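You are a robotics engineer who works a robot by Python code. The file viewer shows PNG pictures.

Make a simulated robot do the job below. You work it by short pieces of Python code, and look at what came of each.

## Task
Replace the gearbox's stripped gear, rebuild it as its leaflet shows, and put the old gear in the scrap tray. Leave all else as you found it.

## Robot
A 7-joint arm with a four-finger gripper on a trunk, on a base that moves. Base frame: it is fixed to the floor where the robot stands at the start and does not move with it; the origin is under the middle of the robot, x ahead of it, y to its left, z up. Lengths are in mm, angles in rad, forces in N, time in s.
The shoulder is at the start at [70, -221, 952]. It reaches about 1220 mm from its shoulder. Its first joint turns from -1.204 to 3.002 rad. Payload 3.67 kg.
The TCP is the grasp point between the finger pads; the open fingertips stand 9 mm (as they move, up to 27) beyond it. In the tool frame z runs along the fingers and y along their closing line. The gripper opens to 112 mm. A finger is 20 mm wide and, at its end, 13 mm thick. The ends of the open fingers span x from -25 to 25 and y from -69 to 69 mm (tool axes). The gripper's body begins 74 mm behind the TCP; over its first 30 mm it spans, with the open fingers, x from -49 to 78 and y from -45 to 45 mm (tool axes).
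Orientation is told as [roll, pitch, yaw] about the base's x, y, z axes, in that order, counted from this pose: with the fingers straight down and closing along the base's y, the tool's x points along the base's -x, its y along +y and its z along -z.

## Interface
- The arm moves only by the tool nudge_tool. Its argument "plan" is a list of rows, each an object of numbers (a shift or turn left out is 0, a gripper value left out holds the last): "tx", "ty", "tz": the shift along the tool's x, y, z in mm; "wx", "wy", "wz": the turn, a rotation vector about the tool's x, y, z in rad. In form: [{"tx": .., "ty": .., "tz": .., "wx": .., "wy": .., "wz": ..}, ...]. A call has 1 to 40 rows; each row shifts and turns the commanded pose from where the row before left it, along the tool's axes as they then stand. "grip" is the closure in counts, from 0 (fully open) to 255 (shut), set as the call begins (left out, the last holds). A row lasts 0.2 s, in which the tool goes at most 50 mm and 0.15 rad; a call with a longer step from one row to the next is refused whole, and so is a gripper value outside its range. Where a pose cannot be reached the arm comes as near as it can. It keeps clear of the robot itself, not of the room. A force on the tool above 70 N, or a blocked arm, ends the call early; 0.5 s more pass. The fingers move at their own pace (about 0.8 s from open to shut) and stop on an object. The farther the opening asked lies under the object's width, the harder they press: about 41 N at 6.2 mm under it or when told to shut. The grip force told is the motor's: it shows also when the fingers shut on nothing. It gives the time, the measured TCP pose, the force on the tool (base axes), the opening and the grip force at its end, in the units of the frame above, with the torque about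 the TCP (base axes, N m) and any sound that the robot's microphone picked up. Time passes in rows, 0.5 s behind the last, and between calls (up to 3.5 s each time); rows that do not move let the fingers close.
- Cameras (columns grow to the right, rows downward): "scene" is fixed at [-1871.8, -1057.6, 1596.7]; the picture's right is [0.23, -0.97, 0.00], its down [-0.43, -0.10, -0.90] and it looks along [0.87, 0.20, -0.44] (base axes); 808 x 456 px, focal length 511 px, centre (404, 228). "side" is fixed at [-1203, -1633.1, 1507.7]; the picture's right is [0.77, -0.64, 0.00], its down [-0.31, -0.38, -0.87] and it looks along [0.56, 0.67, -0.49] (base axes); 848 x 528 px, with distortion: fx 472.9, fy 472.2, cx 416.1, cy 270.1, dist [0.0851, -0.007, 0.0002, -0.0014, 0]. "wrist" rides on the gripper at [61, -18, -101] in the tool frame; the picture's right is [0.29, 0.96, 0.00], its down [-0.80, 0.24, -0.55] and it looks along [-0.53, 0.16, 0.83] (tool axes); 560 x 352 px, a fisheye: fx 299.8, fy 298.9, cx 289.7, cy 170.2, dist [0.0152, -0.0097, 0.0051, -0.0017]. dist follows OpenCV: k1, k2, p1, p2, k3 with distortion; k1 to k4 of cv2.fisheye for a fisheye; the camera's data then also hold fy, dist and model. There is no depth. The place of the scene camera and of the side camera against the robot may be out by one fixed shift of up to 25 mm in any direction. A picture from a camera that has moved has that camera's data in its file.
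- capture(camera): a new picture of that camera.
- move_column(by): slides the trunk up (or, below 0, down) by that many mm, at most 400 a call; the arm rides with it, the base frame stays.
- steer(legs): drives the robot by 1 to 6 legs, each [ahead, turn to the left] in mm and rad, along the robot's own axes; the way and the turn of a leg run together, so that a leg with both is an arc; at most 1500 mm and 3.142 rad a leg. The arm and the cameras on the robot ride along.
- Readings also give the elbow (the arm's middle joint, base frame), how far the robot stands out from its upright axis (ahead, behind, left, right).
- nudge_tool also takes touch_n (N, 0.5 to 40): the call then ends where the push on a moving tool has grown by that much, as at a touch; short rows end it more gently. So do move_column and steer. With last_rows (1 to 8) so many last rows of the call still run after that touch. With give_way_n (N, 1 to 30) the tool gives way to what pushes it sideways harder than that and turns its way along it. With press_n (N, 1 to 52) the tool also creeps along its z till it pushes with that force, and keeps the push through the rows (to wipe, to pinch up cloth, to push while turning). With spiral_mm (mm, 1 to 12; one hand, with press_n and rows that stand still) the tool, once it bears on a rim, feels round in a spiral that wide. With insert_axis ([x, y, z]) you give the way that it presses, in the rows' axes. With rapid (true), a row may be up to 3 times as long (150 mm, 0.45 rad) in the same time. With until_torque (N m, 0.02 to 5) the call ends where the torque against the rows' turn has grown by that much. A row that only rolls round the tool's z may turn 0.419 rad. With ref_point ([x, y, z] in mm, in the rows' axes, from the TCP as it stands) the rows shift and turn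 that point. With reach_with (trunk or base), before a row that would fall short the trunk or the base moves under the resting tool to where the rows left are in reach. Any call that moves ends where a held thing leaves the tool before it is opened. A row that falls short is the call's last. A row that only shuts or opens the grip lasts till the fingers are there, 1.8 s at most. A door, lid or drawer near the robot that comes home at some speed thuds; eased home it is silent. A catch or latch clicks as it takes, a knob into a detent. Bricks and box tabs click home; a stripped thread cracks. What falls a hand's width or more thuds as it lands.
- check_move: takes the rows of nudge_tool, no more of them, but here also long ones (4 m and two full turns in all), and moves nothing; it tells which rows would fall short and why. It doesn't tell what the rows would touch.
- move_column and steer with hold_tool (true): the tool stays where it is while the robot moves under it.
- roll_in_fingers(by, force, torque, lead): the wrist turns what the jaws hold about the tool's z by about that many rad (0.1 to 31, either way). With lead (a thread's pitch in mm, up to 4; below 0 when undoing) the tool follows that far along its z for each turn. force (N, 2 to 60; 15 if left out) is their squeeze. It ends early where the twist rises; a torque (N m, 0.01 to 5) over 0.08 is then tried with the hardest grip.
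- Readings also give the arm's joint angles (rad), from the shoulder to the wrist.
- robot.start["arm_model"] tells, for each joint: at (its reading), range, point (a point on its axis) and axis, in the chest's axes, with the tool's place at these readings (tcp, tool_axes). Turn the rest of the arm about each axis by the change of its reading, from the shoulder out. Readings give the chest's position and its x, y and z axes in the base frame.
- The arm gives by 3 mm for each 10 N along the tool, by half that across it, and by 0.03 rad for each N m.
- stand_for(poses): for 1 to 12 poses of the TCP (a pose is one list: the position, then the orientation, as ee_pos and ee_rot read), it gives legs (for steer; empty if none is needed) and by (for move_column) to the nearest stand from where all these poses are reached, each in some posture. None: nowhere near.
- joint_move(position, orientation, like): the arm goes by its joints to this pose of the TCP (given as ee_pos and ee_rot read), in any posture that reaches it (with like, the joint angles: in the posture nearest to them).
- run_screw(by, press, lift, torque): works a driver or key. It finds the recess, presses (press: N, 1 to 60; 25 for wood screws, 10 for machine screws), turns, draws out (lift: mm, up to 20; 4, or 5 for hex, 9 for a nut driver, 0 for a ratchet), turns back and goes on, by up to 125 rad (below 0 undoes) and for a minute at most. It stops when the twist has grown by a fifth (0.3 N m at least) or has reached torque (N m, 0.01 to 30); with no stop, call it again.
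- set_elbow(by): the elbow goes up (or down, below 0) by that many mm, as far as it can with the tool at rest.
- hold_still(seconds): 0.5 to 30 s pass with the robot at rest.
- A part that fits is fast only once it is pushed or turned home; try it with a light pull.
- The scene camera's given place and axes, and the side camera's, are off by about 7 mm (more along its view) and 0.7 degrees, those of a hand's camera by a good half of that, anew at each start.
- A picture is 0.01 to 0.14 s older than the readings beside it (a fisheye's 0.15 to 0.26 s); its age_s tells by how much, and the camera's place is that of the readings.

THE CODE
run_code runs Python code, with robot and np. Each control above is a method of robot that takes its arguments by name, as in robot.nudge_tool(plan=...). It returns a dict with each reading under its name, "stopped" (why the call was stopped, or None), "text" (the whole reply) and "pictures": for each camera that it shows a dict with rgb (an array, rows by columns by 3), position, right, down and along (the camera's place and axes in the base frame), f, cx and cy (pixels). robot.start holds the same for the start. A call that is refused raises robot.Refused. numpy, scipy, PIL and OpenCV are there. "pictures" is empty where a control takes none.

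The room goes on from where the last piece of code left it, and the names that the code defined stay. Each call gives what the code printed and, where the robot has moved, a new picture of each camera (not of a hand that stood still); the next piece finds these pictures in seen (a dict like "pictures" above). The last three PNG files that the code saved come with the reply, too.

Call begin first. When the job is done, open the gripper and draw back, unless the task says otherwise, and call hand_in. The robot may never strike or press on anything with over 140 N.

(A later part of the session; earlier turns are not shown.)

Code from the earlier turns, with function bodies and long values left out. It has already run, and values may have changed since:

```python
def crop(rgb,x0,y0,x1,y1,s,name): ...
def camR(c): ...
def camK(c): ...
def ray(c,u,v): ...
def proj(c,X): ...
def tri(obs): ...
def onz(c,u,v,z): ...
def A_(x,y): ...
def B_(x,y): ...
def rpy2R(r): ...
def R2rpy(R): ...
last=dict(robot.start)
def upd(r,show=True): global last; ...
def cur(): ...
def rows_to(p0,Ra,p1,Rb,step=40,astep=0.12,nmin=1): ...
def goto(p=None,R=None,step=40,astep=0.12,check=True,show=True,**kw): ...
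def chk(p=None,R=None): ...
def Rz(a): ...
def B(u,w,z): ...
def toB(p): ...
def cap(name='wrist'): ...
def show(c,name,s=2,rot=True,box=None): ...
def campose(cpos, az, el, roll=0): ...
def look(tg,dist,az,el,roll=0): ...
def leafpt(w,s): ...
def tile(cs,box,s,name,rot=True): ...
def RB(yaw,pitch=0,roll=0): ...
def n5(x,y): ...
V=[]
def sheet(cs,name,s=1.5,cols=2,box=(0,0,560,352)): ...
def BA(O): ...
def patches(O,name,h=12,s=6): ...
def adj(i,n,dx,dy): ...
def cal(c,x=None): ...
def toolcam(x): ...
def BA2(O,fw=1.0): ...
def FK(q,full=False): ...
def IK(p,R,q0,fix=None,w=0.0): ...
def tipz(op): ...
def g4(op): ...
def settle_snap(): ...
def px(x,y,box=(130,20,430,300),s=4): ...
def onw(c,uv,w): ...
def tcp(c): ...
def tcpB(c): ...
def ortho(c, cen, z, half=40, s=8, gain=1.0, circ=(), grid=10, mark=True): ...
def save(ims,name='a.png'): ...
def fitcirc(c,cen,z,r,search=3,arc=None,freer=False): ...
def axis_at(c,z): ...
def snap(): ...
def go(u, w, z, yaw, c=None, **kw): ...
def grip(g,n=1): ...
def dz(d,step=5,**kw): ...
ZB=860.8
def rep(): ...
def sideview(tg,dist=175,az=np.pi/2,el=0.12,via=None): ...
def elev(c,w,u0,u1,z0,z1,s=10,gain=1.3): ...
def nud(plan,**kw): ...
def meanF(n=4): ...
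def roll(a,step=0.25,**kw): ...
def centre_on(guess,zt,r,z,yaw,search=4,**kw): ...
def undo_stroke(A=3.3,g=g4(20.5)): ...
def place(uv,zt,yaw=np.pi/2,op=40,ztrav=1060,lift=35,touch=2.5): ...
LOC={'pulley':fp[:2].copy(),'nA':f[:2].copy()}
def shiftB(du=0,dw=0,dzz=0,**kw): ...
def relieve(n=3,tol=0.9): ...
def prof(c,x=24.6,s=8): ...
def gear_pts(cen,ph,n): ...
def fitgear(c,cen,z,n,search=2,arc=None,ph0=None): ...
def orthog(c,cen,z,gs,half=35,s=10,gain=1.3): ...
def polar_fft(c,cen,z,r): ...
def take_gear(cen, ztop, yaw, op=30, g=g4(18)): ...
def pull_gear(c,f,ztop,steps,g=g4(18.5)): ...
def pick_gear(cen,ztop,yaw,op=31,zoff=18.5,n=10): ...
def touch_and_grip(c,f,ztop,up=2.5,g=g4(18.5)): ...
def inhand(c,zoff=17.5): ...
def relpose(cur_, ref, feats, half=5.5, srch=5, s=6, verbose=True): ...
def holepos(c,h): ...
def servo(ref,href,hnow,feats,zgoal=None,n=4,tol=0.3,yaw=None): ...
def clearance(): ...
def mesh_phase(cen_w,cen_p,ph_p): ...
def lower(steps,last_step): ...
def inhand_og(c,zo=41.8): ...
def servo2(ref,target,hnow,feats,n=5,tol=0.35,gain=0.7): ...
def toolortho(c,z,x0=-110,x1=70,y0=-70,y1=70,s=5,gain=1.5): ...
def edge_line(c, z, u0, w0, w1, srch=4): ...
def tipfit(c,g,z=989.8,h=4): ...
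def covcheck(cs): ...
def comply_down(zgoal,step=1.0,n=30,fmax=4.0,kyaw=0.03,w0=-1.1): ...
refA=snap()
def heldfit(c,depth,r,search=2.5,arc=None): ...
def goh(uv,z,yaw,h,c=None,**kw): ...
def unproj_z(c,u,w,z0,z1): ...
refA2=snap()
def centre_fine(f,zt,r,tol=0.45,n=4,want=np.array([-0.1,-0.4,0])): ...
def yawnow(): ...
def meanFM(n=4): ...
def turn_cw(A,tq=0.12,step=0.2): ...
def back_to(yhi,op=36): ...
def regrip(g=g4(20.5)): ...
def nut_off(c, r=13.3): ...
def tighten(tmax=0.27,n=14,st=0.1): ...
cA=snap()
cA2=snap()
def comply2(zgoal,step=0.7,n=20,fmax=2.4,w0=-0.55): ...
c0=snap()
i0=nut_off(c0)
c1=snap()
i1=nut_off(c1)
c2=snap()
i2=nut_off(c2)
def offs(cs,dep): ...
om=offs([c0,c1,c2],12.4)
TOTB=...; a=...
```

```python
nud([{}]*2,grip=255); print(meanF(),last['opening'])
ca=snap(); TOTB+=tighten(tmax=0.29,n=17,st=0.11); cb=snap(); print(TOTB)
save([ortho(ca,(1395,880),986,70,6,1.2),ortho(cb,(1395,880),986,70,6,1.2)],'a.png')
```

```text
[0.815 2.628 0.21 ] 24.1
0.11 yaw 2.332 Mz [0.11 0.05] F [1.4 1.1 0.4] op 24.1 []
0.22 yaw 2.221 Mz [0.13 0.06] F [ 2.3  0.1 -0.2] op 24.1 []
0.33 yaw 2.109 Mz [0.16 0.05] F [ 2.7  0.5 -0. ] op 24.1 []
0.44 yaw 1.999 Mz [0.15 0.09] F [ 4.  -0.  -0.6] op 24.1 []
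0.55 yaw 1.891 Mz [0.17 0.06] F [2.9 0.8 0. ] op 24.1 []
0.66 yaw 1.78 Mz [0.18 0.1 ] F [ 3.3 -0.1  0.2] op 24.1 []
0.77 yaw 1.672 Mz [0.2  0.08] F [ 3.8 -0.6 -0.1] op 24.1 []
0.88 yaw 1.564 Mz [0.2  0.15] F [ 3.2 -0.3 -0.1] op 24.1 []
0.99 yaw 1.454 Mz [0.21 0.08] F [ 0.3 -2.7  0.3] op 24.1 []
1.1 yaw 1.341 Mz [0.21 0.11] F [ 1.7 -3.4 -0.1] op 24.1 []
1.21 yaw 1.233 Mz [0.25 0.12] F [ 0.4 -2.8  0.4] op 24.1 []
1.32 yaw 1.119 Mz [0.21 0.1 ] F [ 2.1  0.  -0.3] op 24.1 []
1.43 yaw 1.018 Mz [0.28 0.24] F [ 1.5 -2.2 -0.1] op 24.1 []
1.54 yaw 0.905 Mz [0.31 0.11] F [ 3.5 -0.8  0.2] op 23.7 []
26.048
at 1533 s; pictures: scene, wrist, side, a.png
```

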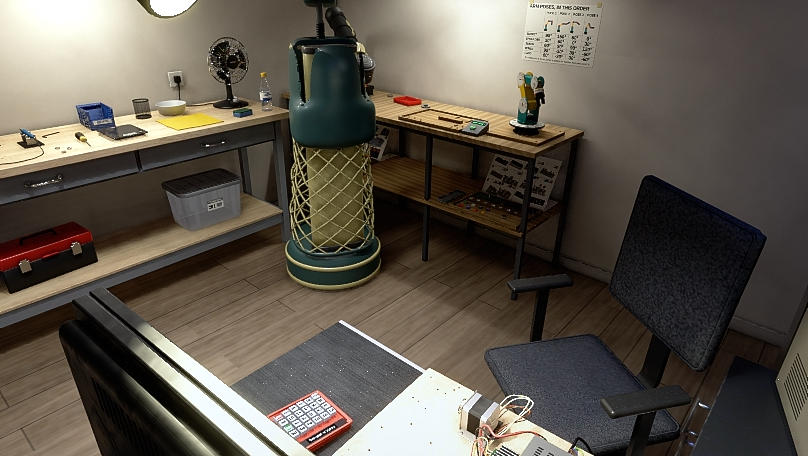

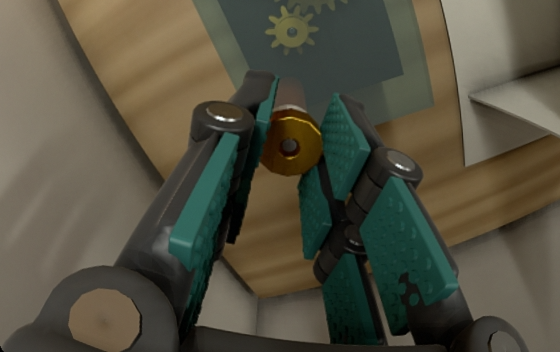

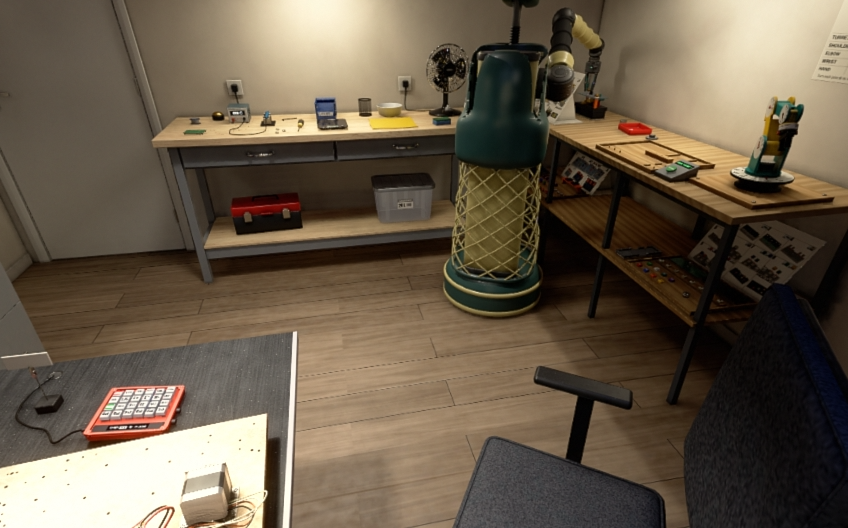

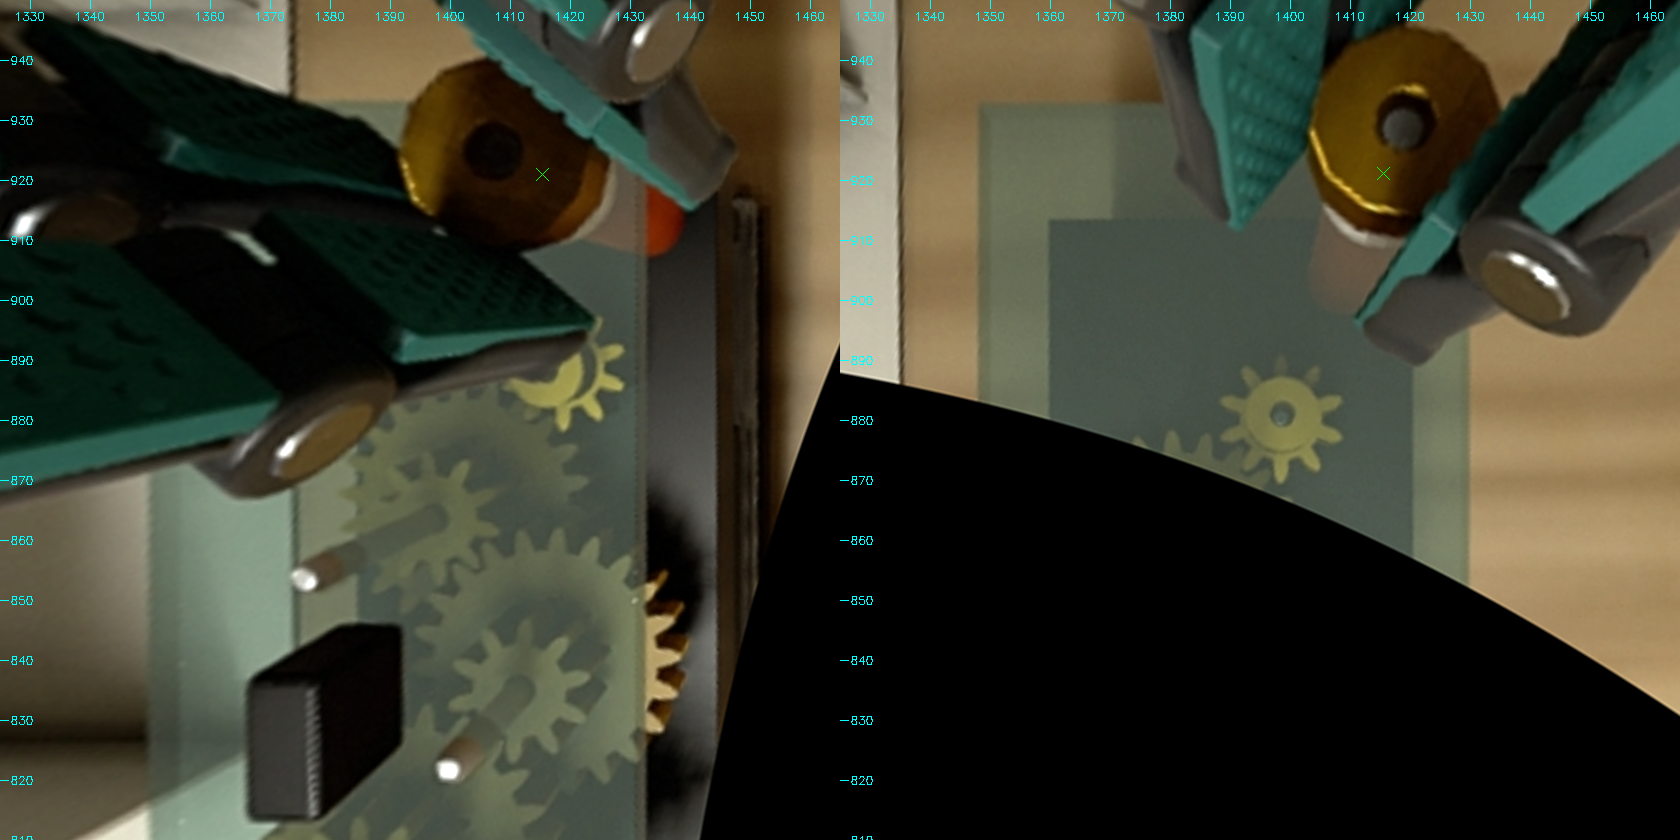

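```python
nud([{}]*2,grip=g4(40)); cB=snap(); dz(20,6); cB2=snap(); dz(28,14)
go(1401.5,756,1068,0.7,show=False,grip=g4(56))
c=snap(); go(1401.5,756,1036,0.7,c,step=8,show=False); refP=snap()
tP=fitcirc(refP,(1401.5,756),999,8,search=3,freer=True); tP2=fitcirc(refP,tP[:2],999,3.1,search=1.5,freer=True); print(tP,tP2,tcpB(refP))
dz(32,16)
go(1450,610,1068,np.pi/2,show=False)
go(*LOC['pulley'][:2],925,np.pi/2,step=30,show=False)
f=centre_on(LOC['pulley'][:2],ZB+13,20,897,np.pi/2,touch_n=3); print(f)
c=snap(); f=fitcirc(c,f,ZB+13,20,search=2,freer=True); print(f,axis_at(c,ZB+13),tcpB(c))
save([ortho(refP,tP[:2],999,30,10,1.3,circ=[tuple(tP),tuple(tP2)]),ortho(c,f[:2],ZB+13,30,10,1.1,circ=[tuple(f)])],'a.png')
sheet([V[22],V[23],V[24],V[25],refP,V[26]],'b.png',1.6)
```

```text
B [1417.6  919.5 1039.6] rpy [0.    0.002 0.903] F [-0.4 -0.1  0.1] M [-0.02 -0.03  0.  ] op 40.3 ff 0.2 elb 1397 
B [1414.4  920.  1068.2] rpy [0.    0.004 0.903] F [0.1 0.9 0.7] M [-0.03 -0.01  0.04] op 40.3 ff 0.0 elb 1408 
[1400.088  754.79     7.642] [1400.204  754.925    3.136] [1402.731  757.323 1032.903]
B [1402.2  756.7 1068.1] rpy [ 0.004 -0.001  0.7  ] F [-0.2  0.6  0. ] M [-0.02 -0.05 -0.05] op 55.3 ff 0.1 elb 1495 
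[1489.802  602.92 ]
[1491.226  604.026   19.803] [1489.971  602.534  873.8  ] [1489.952  602.588  897.803]
at 1555 s; pictures: scene, wrist, side, a.png, b.png
```

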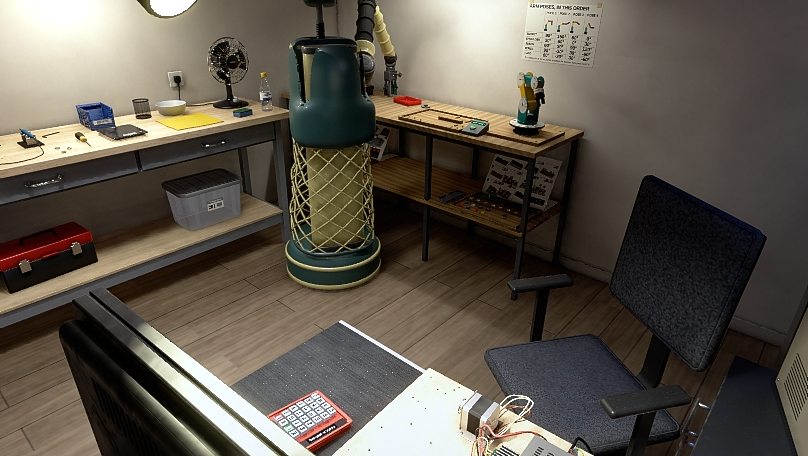

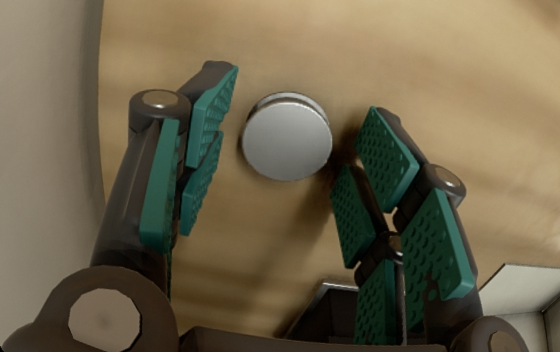

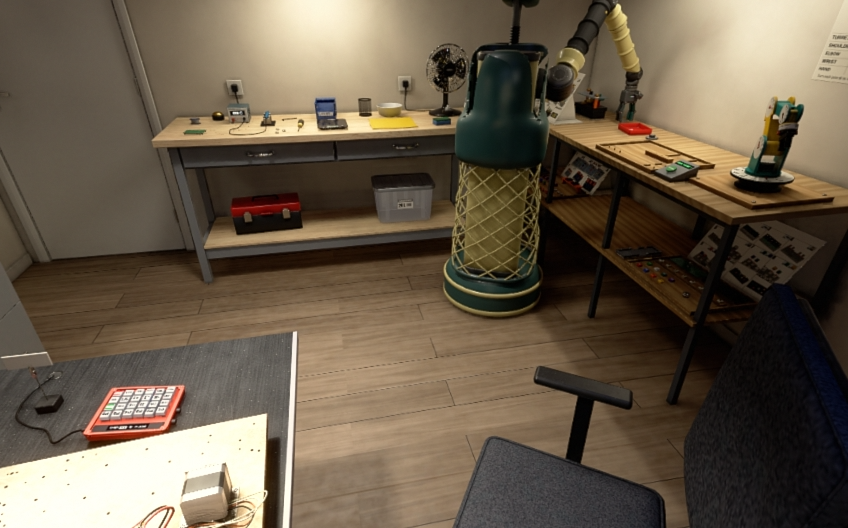

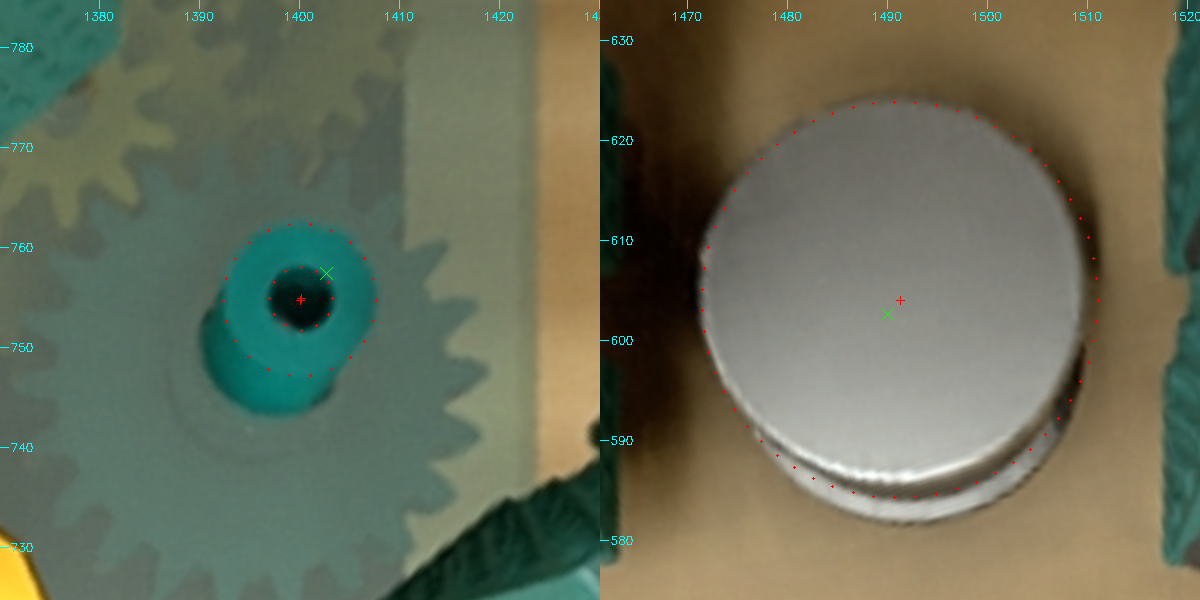

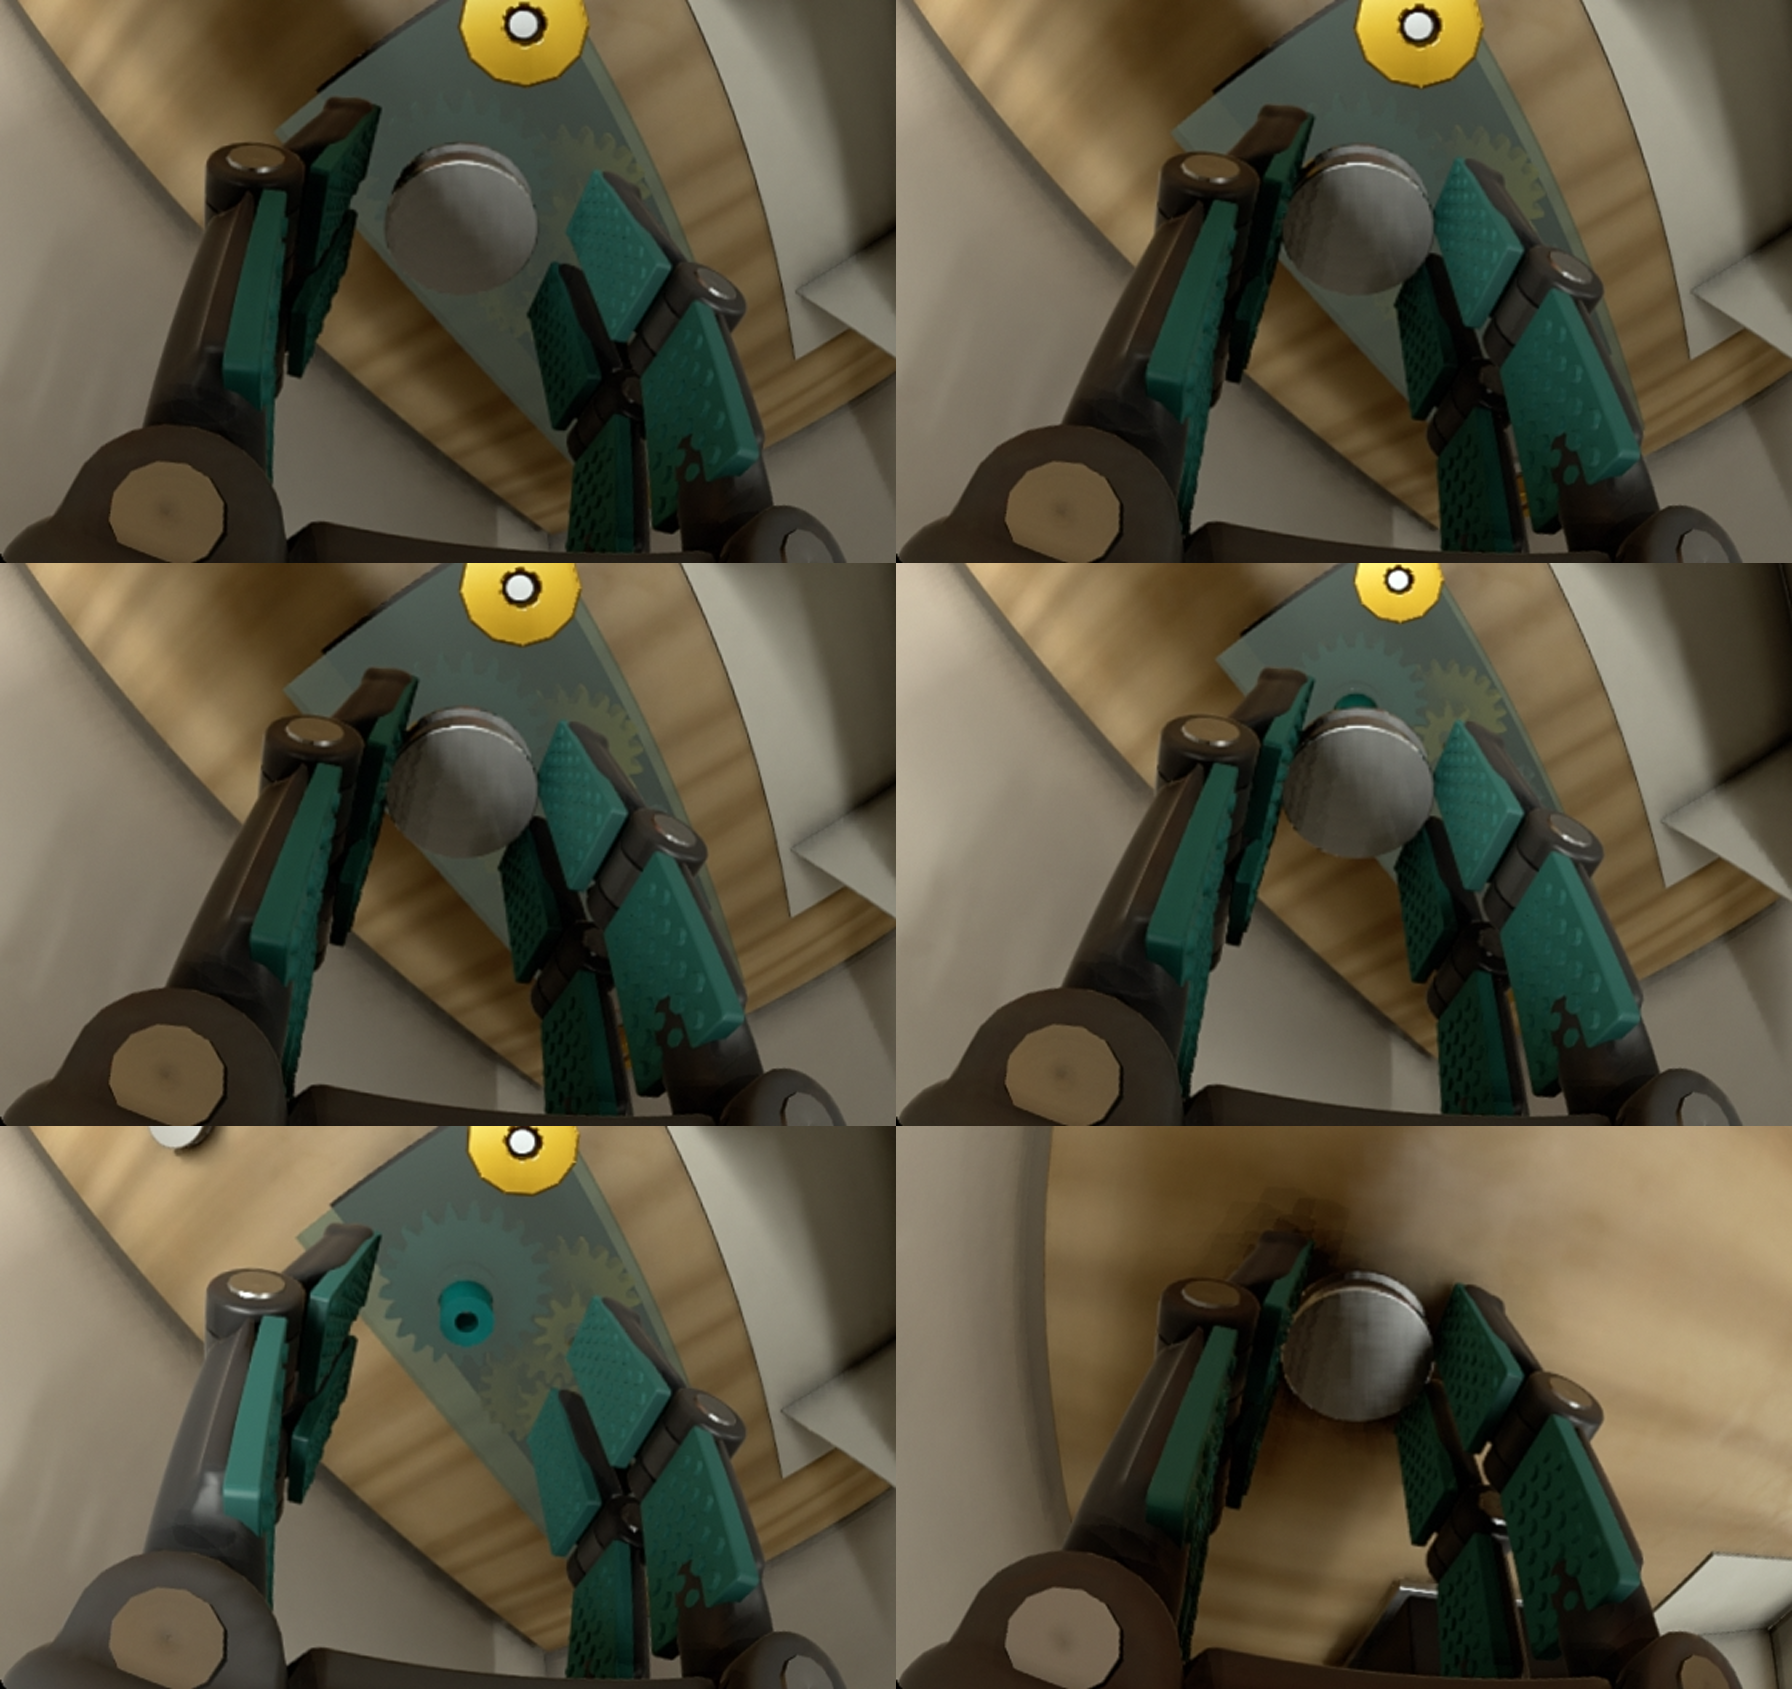

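```python
shiftB(0.2,2.4); dz(-6.5,1.5,touch_n=2.5)
ARC=[(-30,215)]
for i in range(3):
    c=snap(); h,f,z=heldfit(c,17.3,19.4,search=2.5,arc=ARC); d=toB(tcp(c)[1]@(np.array([h[0]-0.1,h[1]+0.35,0])))[:2]; print(h.round(2),f[2].round(2),d.round(2),tcpB(c))
    if np.hypot(*d)<0.7 or i==2: break
    shiftB(*(d*0.9))
grip(255,3); dz(4,2); dz(30,10); c=snap()
ims=[]
for cc,ar in [(V[23],None),(V[26],ARC),(c,ARC)]:
    h,f,z=heldfit(cc,17.3,19.4,search=2.5,arc=ar); print(h.round(2),f[2].round(2)); ims.append(ortho(cc,f[:2],z,26,12,1.4,circ=[tuple(f)]))
save(ims,'a.png'); cP=c
```

```text
B [1491.   603.1  892.5] rpy [ 0.005 -0.001  1.569] F [ 0.4 -0.8 -0.2] M [ 0.   -0.04  0.  ] op 55.3 ff 0.1 elb 1465 
[ 0.14 -0.19 17.3 ] 19.06 [-0.16 -0.04] [1490.616  603.738  891.446]
B [1490.7  603.3  892.3] rpy [0.007 0.    1.571] F [ 0.6 -0.  -0.4] M [0.01 0.02 0.01] op 38.3 ff 40.9 elb 1464 ['mean force: [0.24, -0.02, 0.17]']
B [1489.   604.   895.4] rpy [ 0.005 -0.001  1.569] F [ 0.9 -0.4  0.2] M [ 0.04 -0.01  0.  ] op 38.3 ff 40.6 elb 1467 
B [1491.6  605.2  926.1] rpy [ 0.007 -0.001  1.571] F [-0.  -0.1  0.3] M [-0.   -0.01  0.03] op 38.3 ff 40.6 elb 1480 
[ 0.6  -0.74 17.3 ] 19.05
[ 0.42 -1.11 17.31] 19.1
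[-0.36 -0.58 17.3 ] 18.91
at 1562 s; pictures: scene, wrist, side, a.png
```

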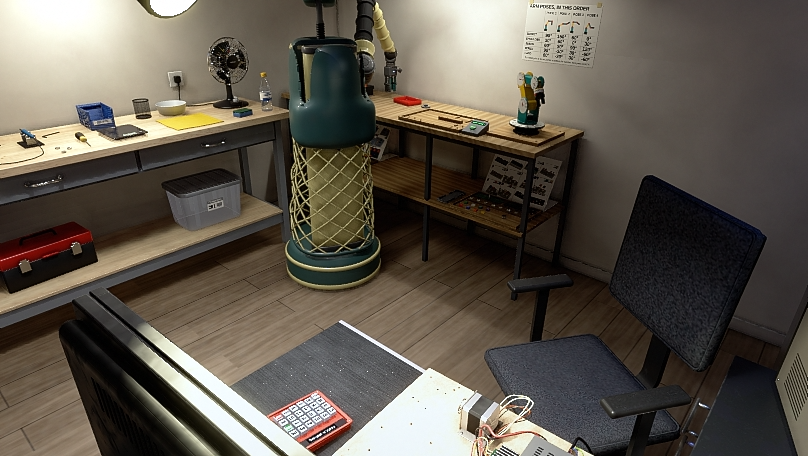

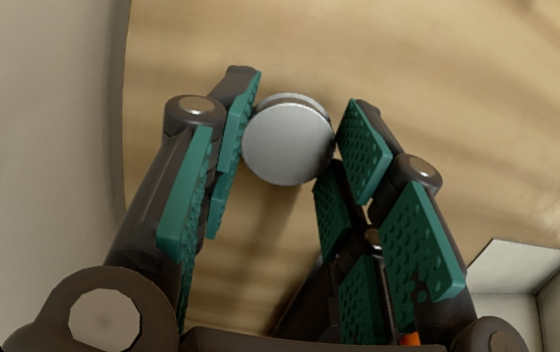

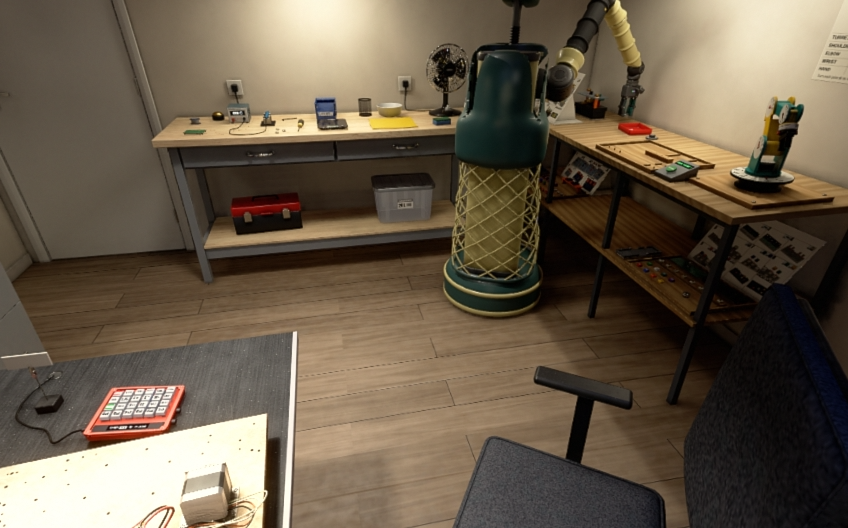

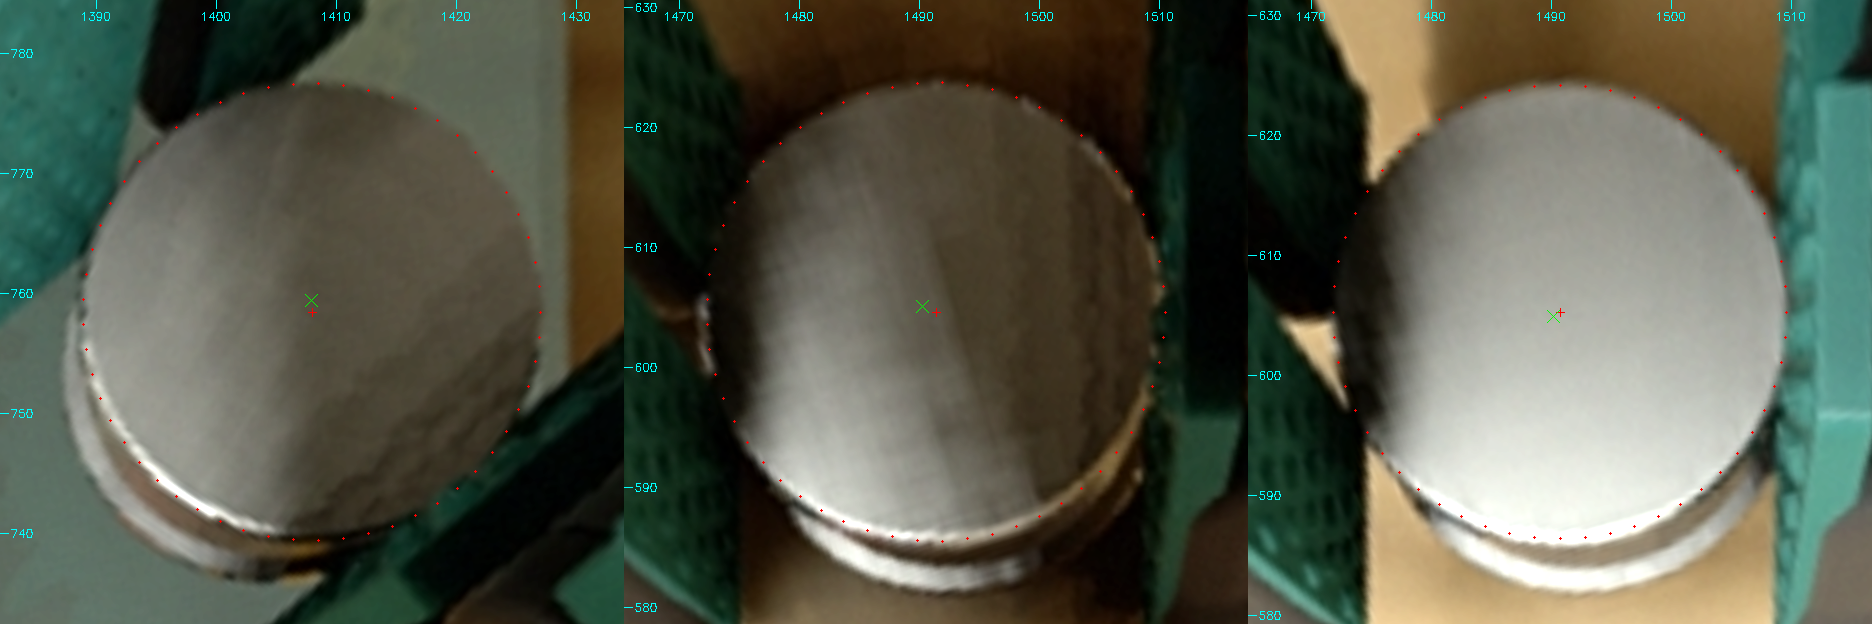

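```python
hP=np.array([-0.4,-0.6,17.3])
for name,cc in [('refP',refP),('cA',cA),('cA2',cA2),('refA',refA),('refA2',refA2),('V49',V[49]),('V63',V[63])]:
    hb=fitcirc(cc,(1401.3,755.5),999,3.1,search=3,freer=True)
    if name in('refP','cA','cA2'): n=fitcirc(cc,(1361.5,719.5),1004.4,4.2,search=3,freer=True)
    elif name=='V63': n=np.zeros(3)
    else: n=fitcirc(cc,(1363.3,720.7),1002,2.9,search=1,freer=True)
    print(name,tcpB(cc).round(1),hb.round(2),n.round(2),(hb[:2]-n[:2]).round(2),np.hypot(*(hb[:2]-n[:2])).round(2), 'ee',toB(cc['p']).round(1))
save([ortho(refP,(1382,740),1002,42,10,1.2),ortho(V[23],(1388,742),1002,42,10,1.2)],'a.png')
```

```text
refP [1402.7  757.3 1032.9] [1400.21  754.92    3.14] [1362.15  720.73    4.24] [38.06 34.19] 51.16 ee [1404.2  756.3 1035.4]
cA [1361.1  721.2 1019.8] [1399.71  754.75    3.14] [1360.95  720.08    4.09] [38.76 34.66] 52.0 ee [1360.7  720.  1019.7]
cA2 [1360.5  720.1 1039.3] [1399.08  753.92    3.24] [1360.2   719.61    3.87] [38.88 34.31] 51.85 ee [1361.   720.2 1039.4]
refA [1367.3  721.9 1035.4] [1401.97  755.68    3.24] [1363.14  720.86    2.9 ] [38.83 34.82] 52.15 ee [1366.2  721.7 1034.1]
refA2 [1364.3  721.6 1037. ] [1402.21  755.29    3.2 ] [1363.44  720.66    2.79] [38.77 34.62] 51.98 ee [1362.6  721.8 1036.3]
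V49 [1364.2  721.8 1036.2] [1402.34  756.44    3.2 ] [1363.09  720.63    3.06] [39.25 35.81] 53.13 ee [1364.2  722.3 1036.1]
V63 [1387.1  791.2 1068.3] [1401.49  757.29    3.14] [0. 0. 0.] [1401.49  757.29] 1593.0 ee [1388.3  791.5 1070.1]
at 1562 s; pictures: a.png
```

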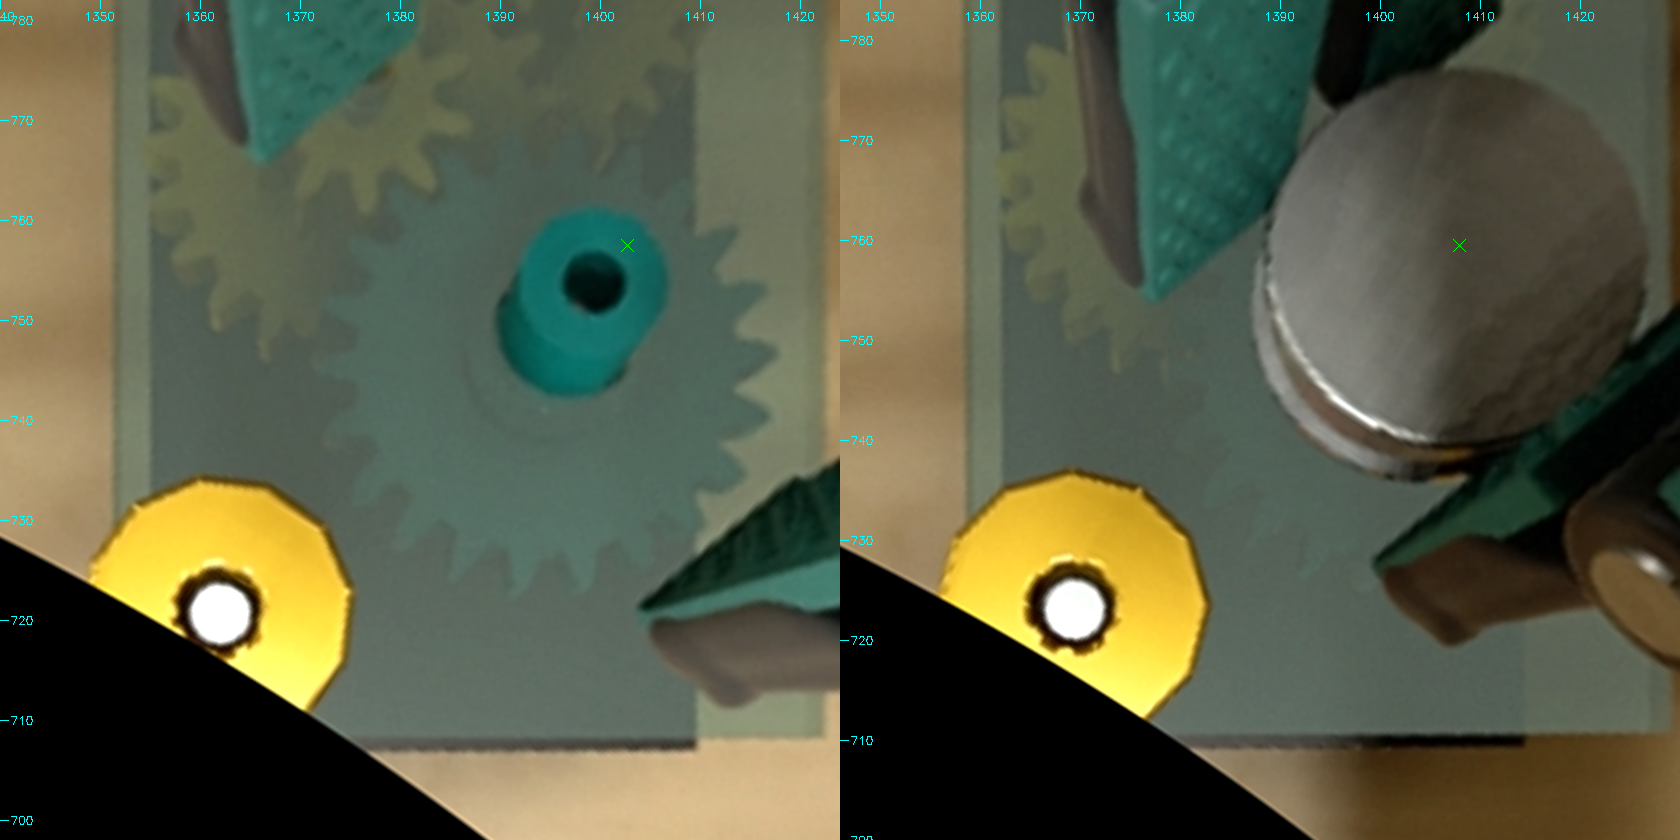

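```python
refPc=dict(refP); refPc['position']=np.array(refP['position'])+np.array([0,0,2.7])
tP=fitcirc(refPc,(1401.3,755.5),999,3.1,search=3,freer=True); nA=fitcirc(refPc,(1362,720.7),1002,3.0,search=2,freer=True); print(tP,nA,tP[:2]-nA[:2])
fP=[(nA[0],nA[1]+1.0,1002.5),(nA[0]+9,nA[1]+9,1004.4),unproj_z(refPc,1409.5,707,1002,925),unproj_z(refPc,1361,749,1002,963)]
go(1450,610,1072,0.7,show=False)
goh(tP,1072,0.7,hP,show=False)
c=snap(); goh(tP,1036,0.7,hP,c,step=6,show=False,touch_n=3)
c,ims=servo2(refPc,[tP[0],tP[1],1018],hP,fP,n=5)
save(ims,'b.png')
save([ortho(refPc,(1382,740),1002,42,10,1.2),ortho(c,(1382,740),1002,42,10,1.2)],'a.png')
```

```text
[1400.868  755.974    3.21 ] [1361.841  720.971    3.056] [39.027 35.004]
  feat (1362, 722, 1002.5) 0.63 0.79 ncc 0.84
  feat (1371, 730, 1004.4) 0.47 0.62 ncc 1.0
  feat (1434, 707, 925) 0.04 0.81 ncc 0.99
  feat (1358, 762, 963) 0.49 0.59 ncc 0.91
  d [ 0.46  0.85 -0.88] res [-0.12 -0.05 -0.03  0.06  0.13  0.04  0.03 -0.04 -0.18]
err [-0.28  1.44 -1.17] d [ 0.46  0.85 -0.88] tcp [1400.9  755.6 1035.6] rpy [-0.004 -0.     0.697]
err [-0.25  1.48 -1.2 ] d [ 0.49  0.89 -0.91] tcp [1400.9  755.6 1035.6] rpy [-0.004 -0.     0.697]
err [-0.38 -0.94 -1.  ] d [-0.49 -0.12 -0.9 ] tcp [1400.   757.  1035.4] rpy [-0.004 -0.002  0.698]
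err [-0.03 -0.33 -1.27] d [-0.39 -0.11 -0.77] tcp [1399.7  756.4 1035.8] rpy [-0.004 -0.002  0.698]
at 1573 s; pictures: scene, wrist, side, b.png, a.png
```

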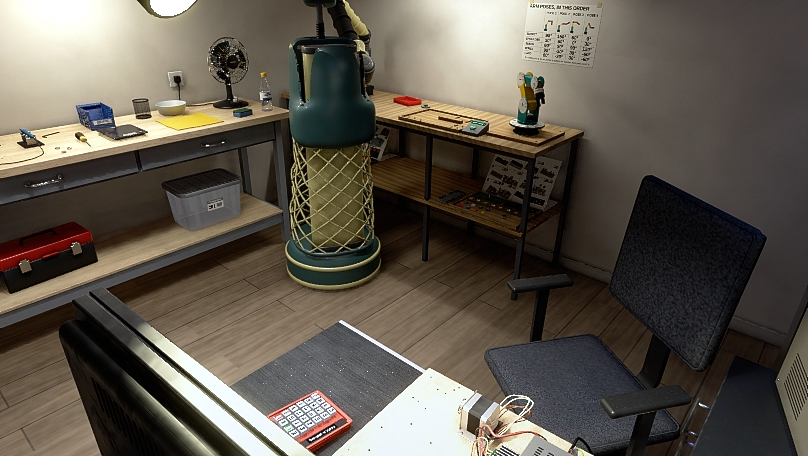

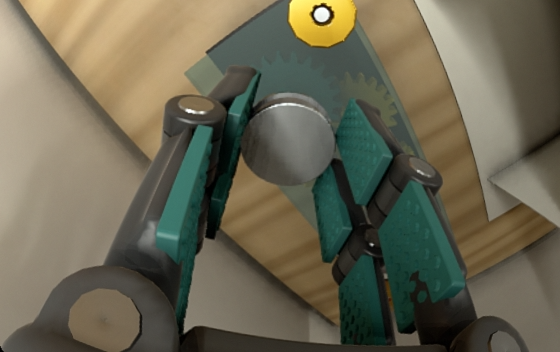

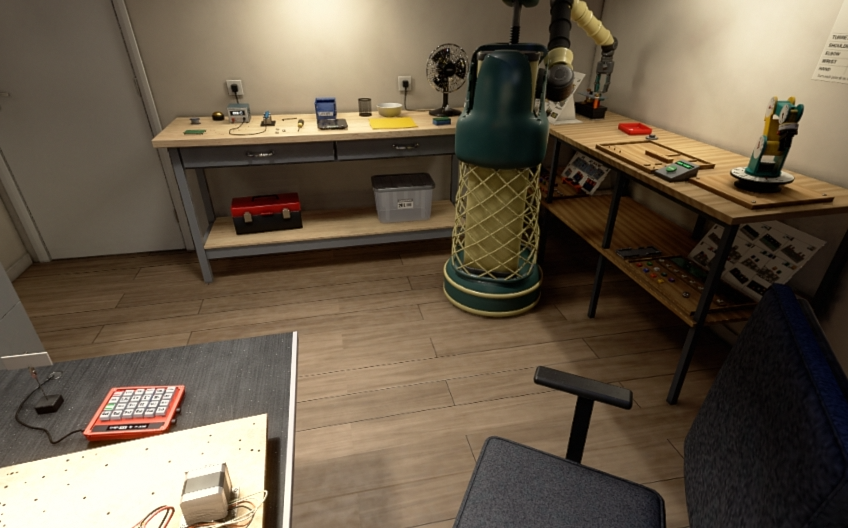

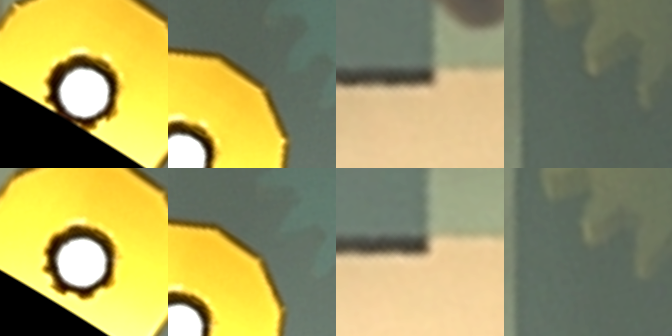

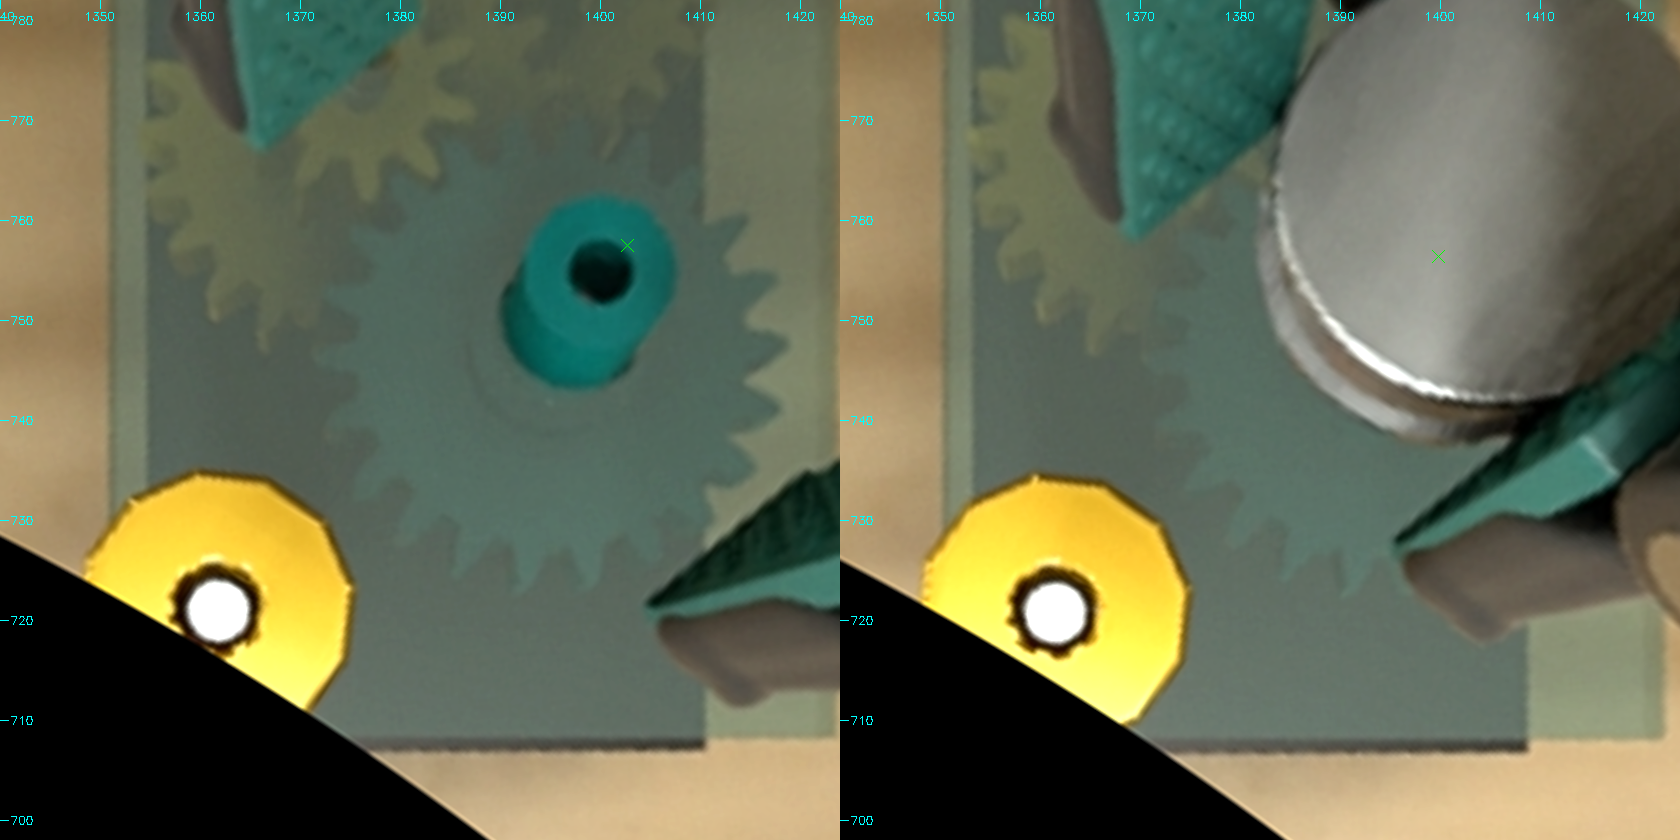

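```python
w0=meanF(6)[2]; print(w0)
dz(-4,1,touch_n=2.5)
def comply3(zgoal,step=0.8,n=20,fmax=2.6,w0=-0.4):
    for i in range(n):
        F=meanF(3); z=last['ee_pos'][2]; print(i,'z',z,'F',F.round(1),[l for l in last['text'].split('\n') if 'sound' in l.lower() or 'click' in l.lower()] or '')
        if z<zgoal or F[2]-w0>fmax: break
        s=np.clip(F[:2]/9,-.5,.5); s[np.abs(F[:2])<0.7]=0
        shiftB(s[0],s[1],-step)
        ex=[l for l in last['text'].split('\n') if 'sound' in l.lower() or 'click' in l.lower()]
        if ex: print(ex)
comply3(1016,w0=w0,n=22)
c=snap(); d,ims=relpose(c,refPc,fP); hp=holepos(c,hP); print(hp,tP[:2]+d[:2]-hp[:2]); print(heldfit(c,17.3,19.1)[0])
```

```text
-0.29
B [1401.6  754.8 1032.5] rpy [-0.003  0.001  0.696] F [-0.4  0.3  0.2] M [-0.02  0.04  0.  ] op 38.3 ff 40.7 elb 1480 
0 z 1032.5 F [-0.4 -0.1 -0.2] 
1 z 1031.8 F [ 0.1  0.2 -0.2] 
2 z 1030.5 F [ 0.3  0.2 -0.1] 
3 z 1030.0 F [-0.1 -0.2 -0.2] 
4 z 1029.4 F [ 0.  -0.1 -0.2] 
5 z 1028.9 F [ 0.  -0.2 -0.8] 
6 z 1028.3 F [-0.4  0.1 -0.4] 
7 z 1026.1 F [ 0.1  0.2 -0.6] 
8 z 1026.4 F [ 0.3 -0.  -0.4] 
9 z 1024.8 F [-0.  -0.  -0.5] 
10 z 1024.2 F [-0.   0.2 -0.4] 
11 z 1022.4 F [ 0.2 -0.1 -0.5] 
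12 z 1023.0 F [ 0.1  0.2 -0.6] 
13 z 1023.1 F [-0.1  0.1 -0.4] 
14 z 1020.7 F [-0.2  0.2 -0.3] 
15 z 1020.0 F [-0.1 -0.4 -0. ] 
16 z 1019.7 F [ 0.2  0.1 -0.2] 
17 z 1019.6 F [-0.5 -0.9  3. ] 
  feat (1362, 722, 1002.5) 0.77 0.05 ncc 0.82
  feat (1371, 730, 1004.4) 0.69 -0.26 ncc 0.99
  feat (1434, 707, 925) 0.13 0.07 ncc 0.99
  feat (1358, 762, 963) 0.83 -0.1 ncc 0.87
  d [ 0.67  0.12 -1.  ] res [-0.04 -0.06 -0.05  0.17  0.18  0.05 -0.09 -0.15 -0.2 ]
[1401.659  756.447 1001.406] [-0.122 -0.352]
[-0.085 -0.749 17.302]
at 1599 s; pictures: scene, wrist, side
```

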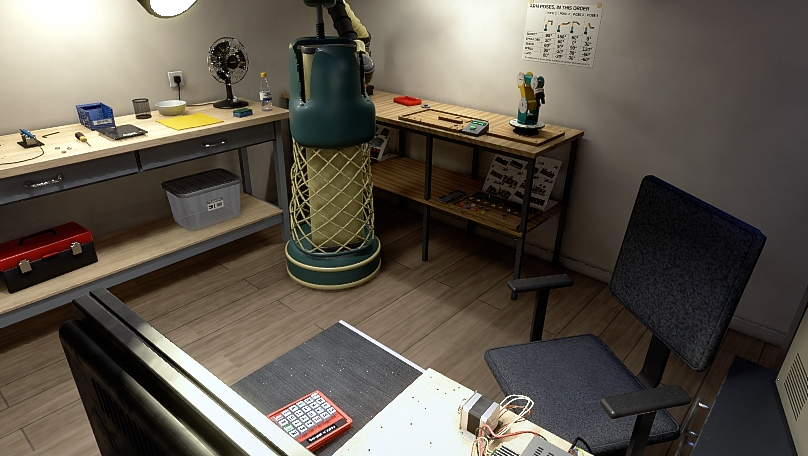

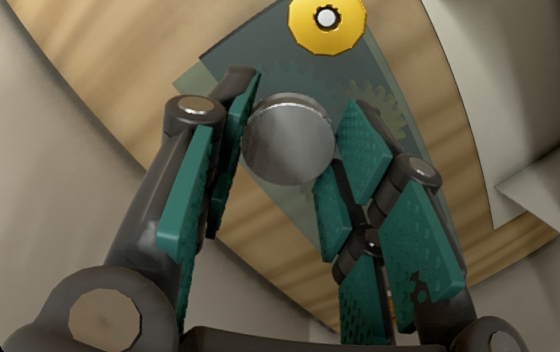

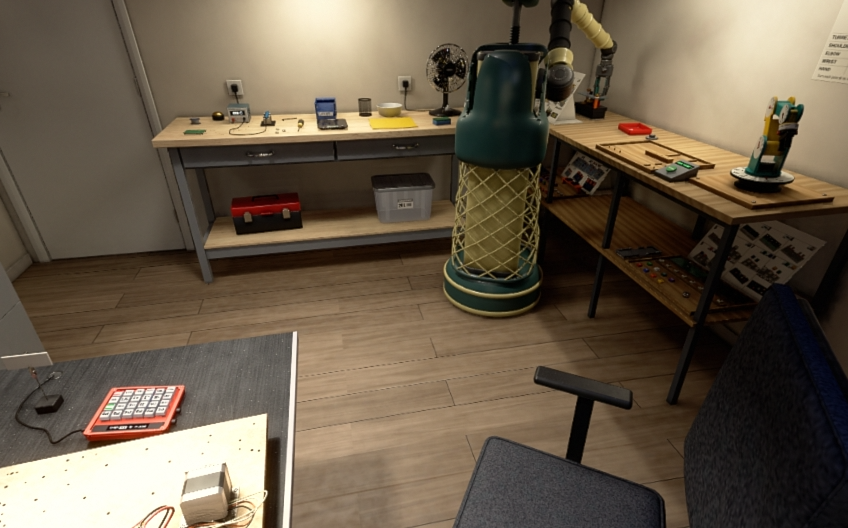

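```python
def extra():
    return [l for l in last['text'].split('\n') if l.strip() and not any(l.startswith(k) for k in ['time_s','ee_pos','ee_rot','force:','mean force','moment','opening','finger_force','joint angles','elbow','trunk travel','robot x','stands out','chest','joints allow'])]
pushed=0
for i in range(9):
    nud([{'tz':0.7}]); pushed+=0.7; ex=extra(); F=meanF(3); ex+=extra(); print(i,last['ee_pos'][2],F.round(1),ex)
    if ex or F[2]>16 or np.hypot(*F[:2])>4.5: break
print(pushed)
```

```text
0 1019.5 [0.2 0.3 5. ] []
1 1019.5 [-1.1 -0.   7.1] []
2 1019.5 [0.2 1.2 6.8] []
3 1019.5 [-0.4  0.1  9. ] []
4 1019.5 [-0.6 -0.1  8.4] []
5 1019.5 [-0.9 -0.  10.3] []
6 1019.4 [ 0.2 -1.3 12.6] []
7 1019.4 [ 1.   0.6 14.5] []
8 1019.4 [-0.2 -0.1 16.4] []
6.300000000000001
at 1609 s; pictures: scene, wrist, side
```

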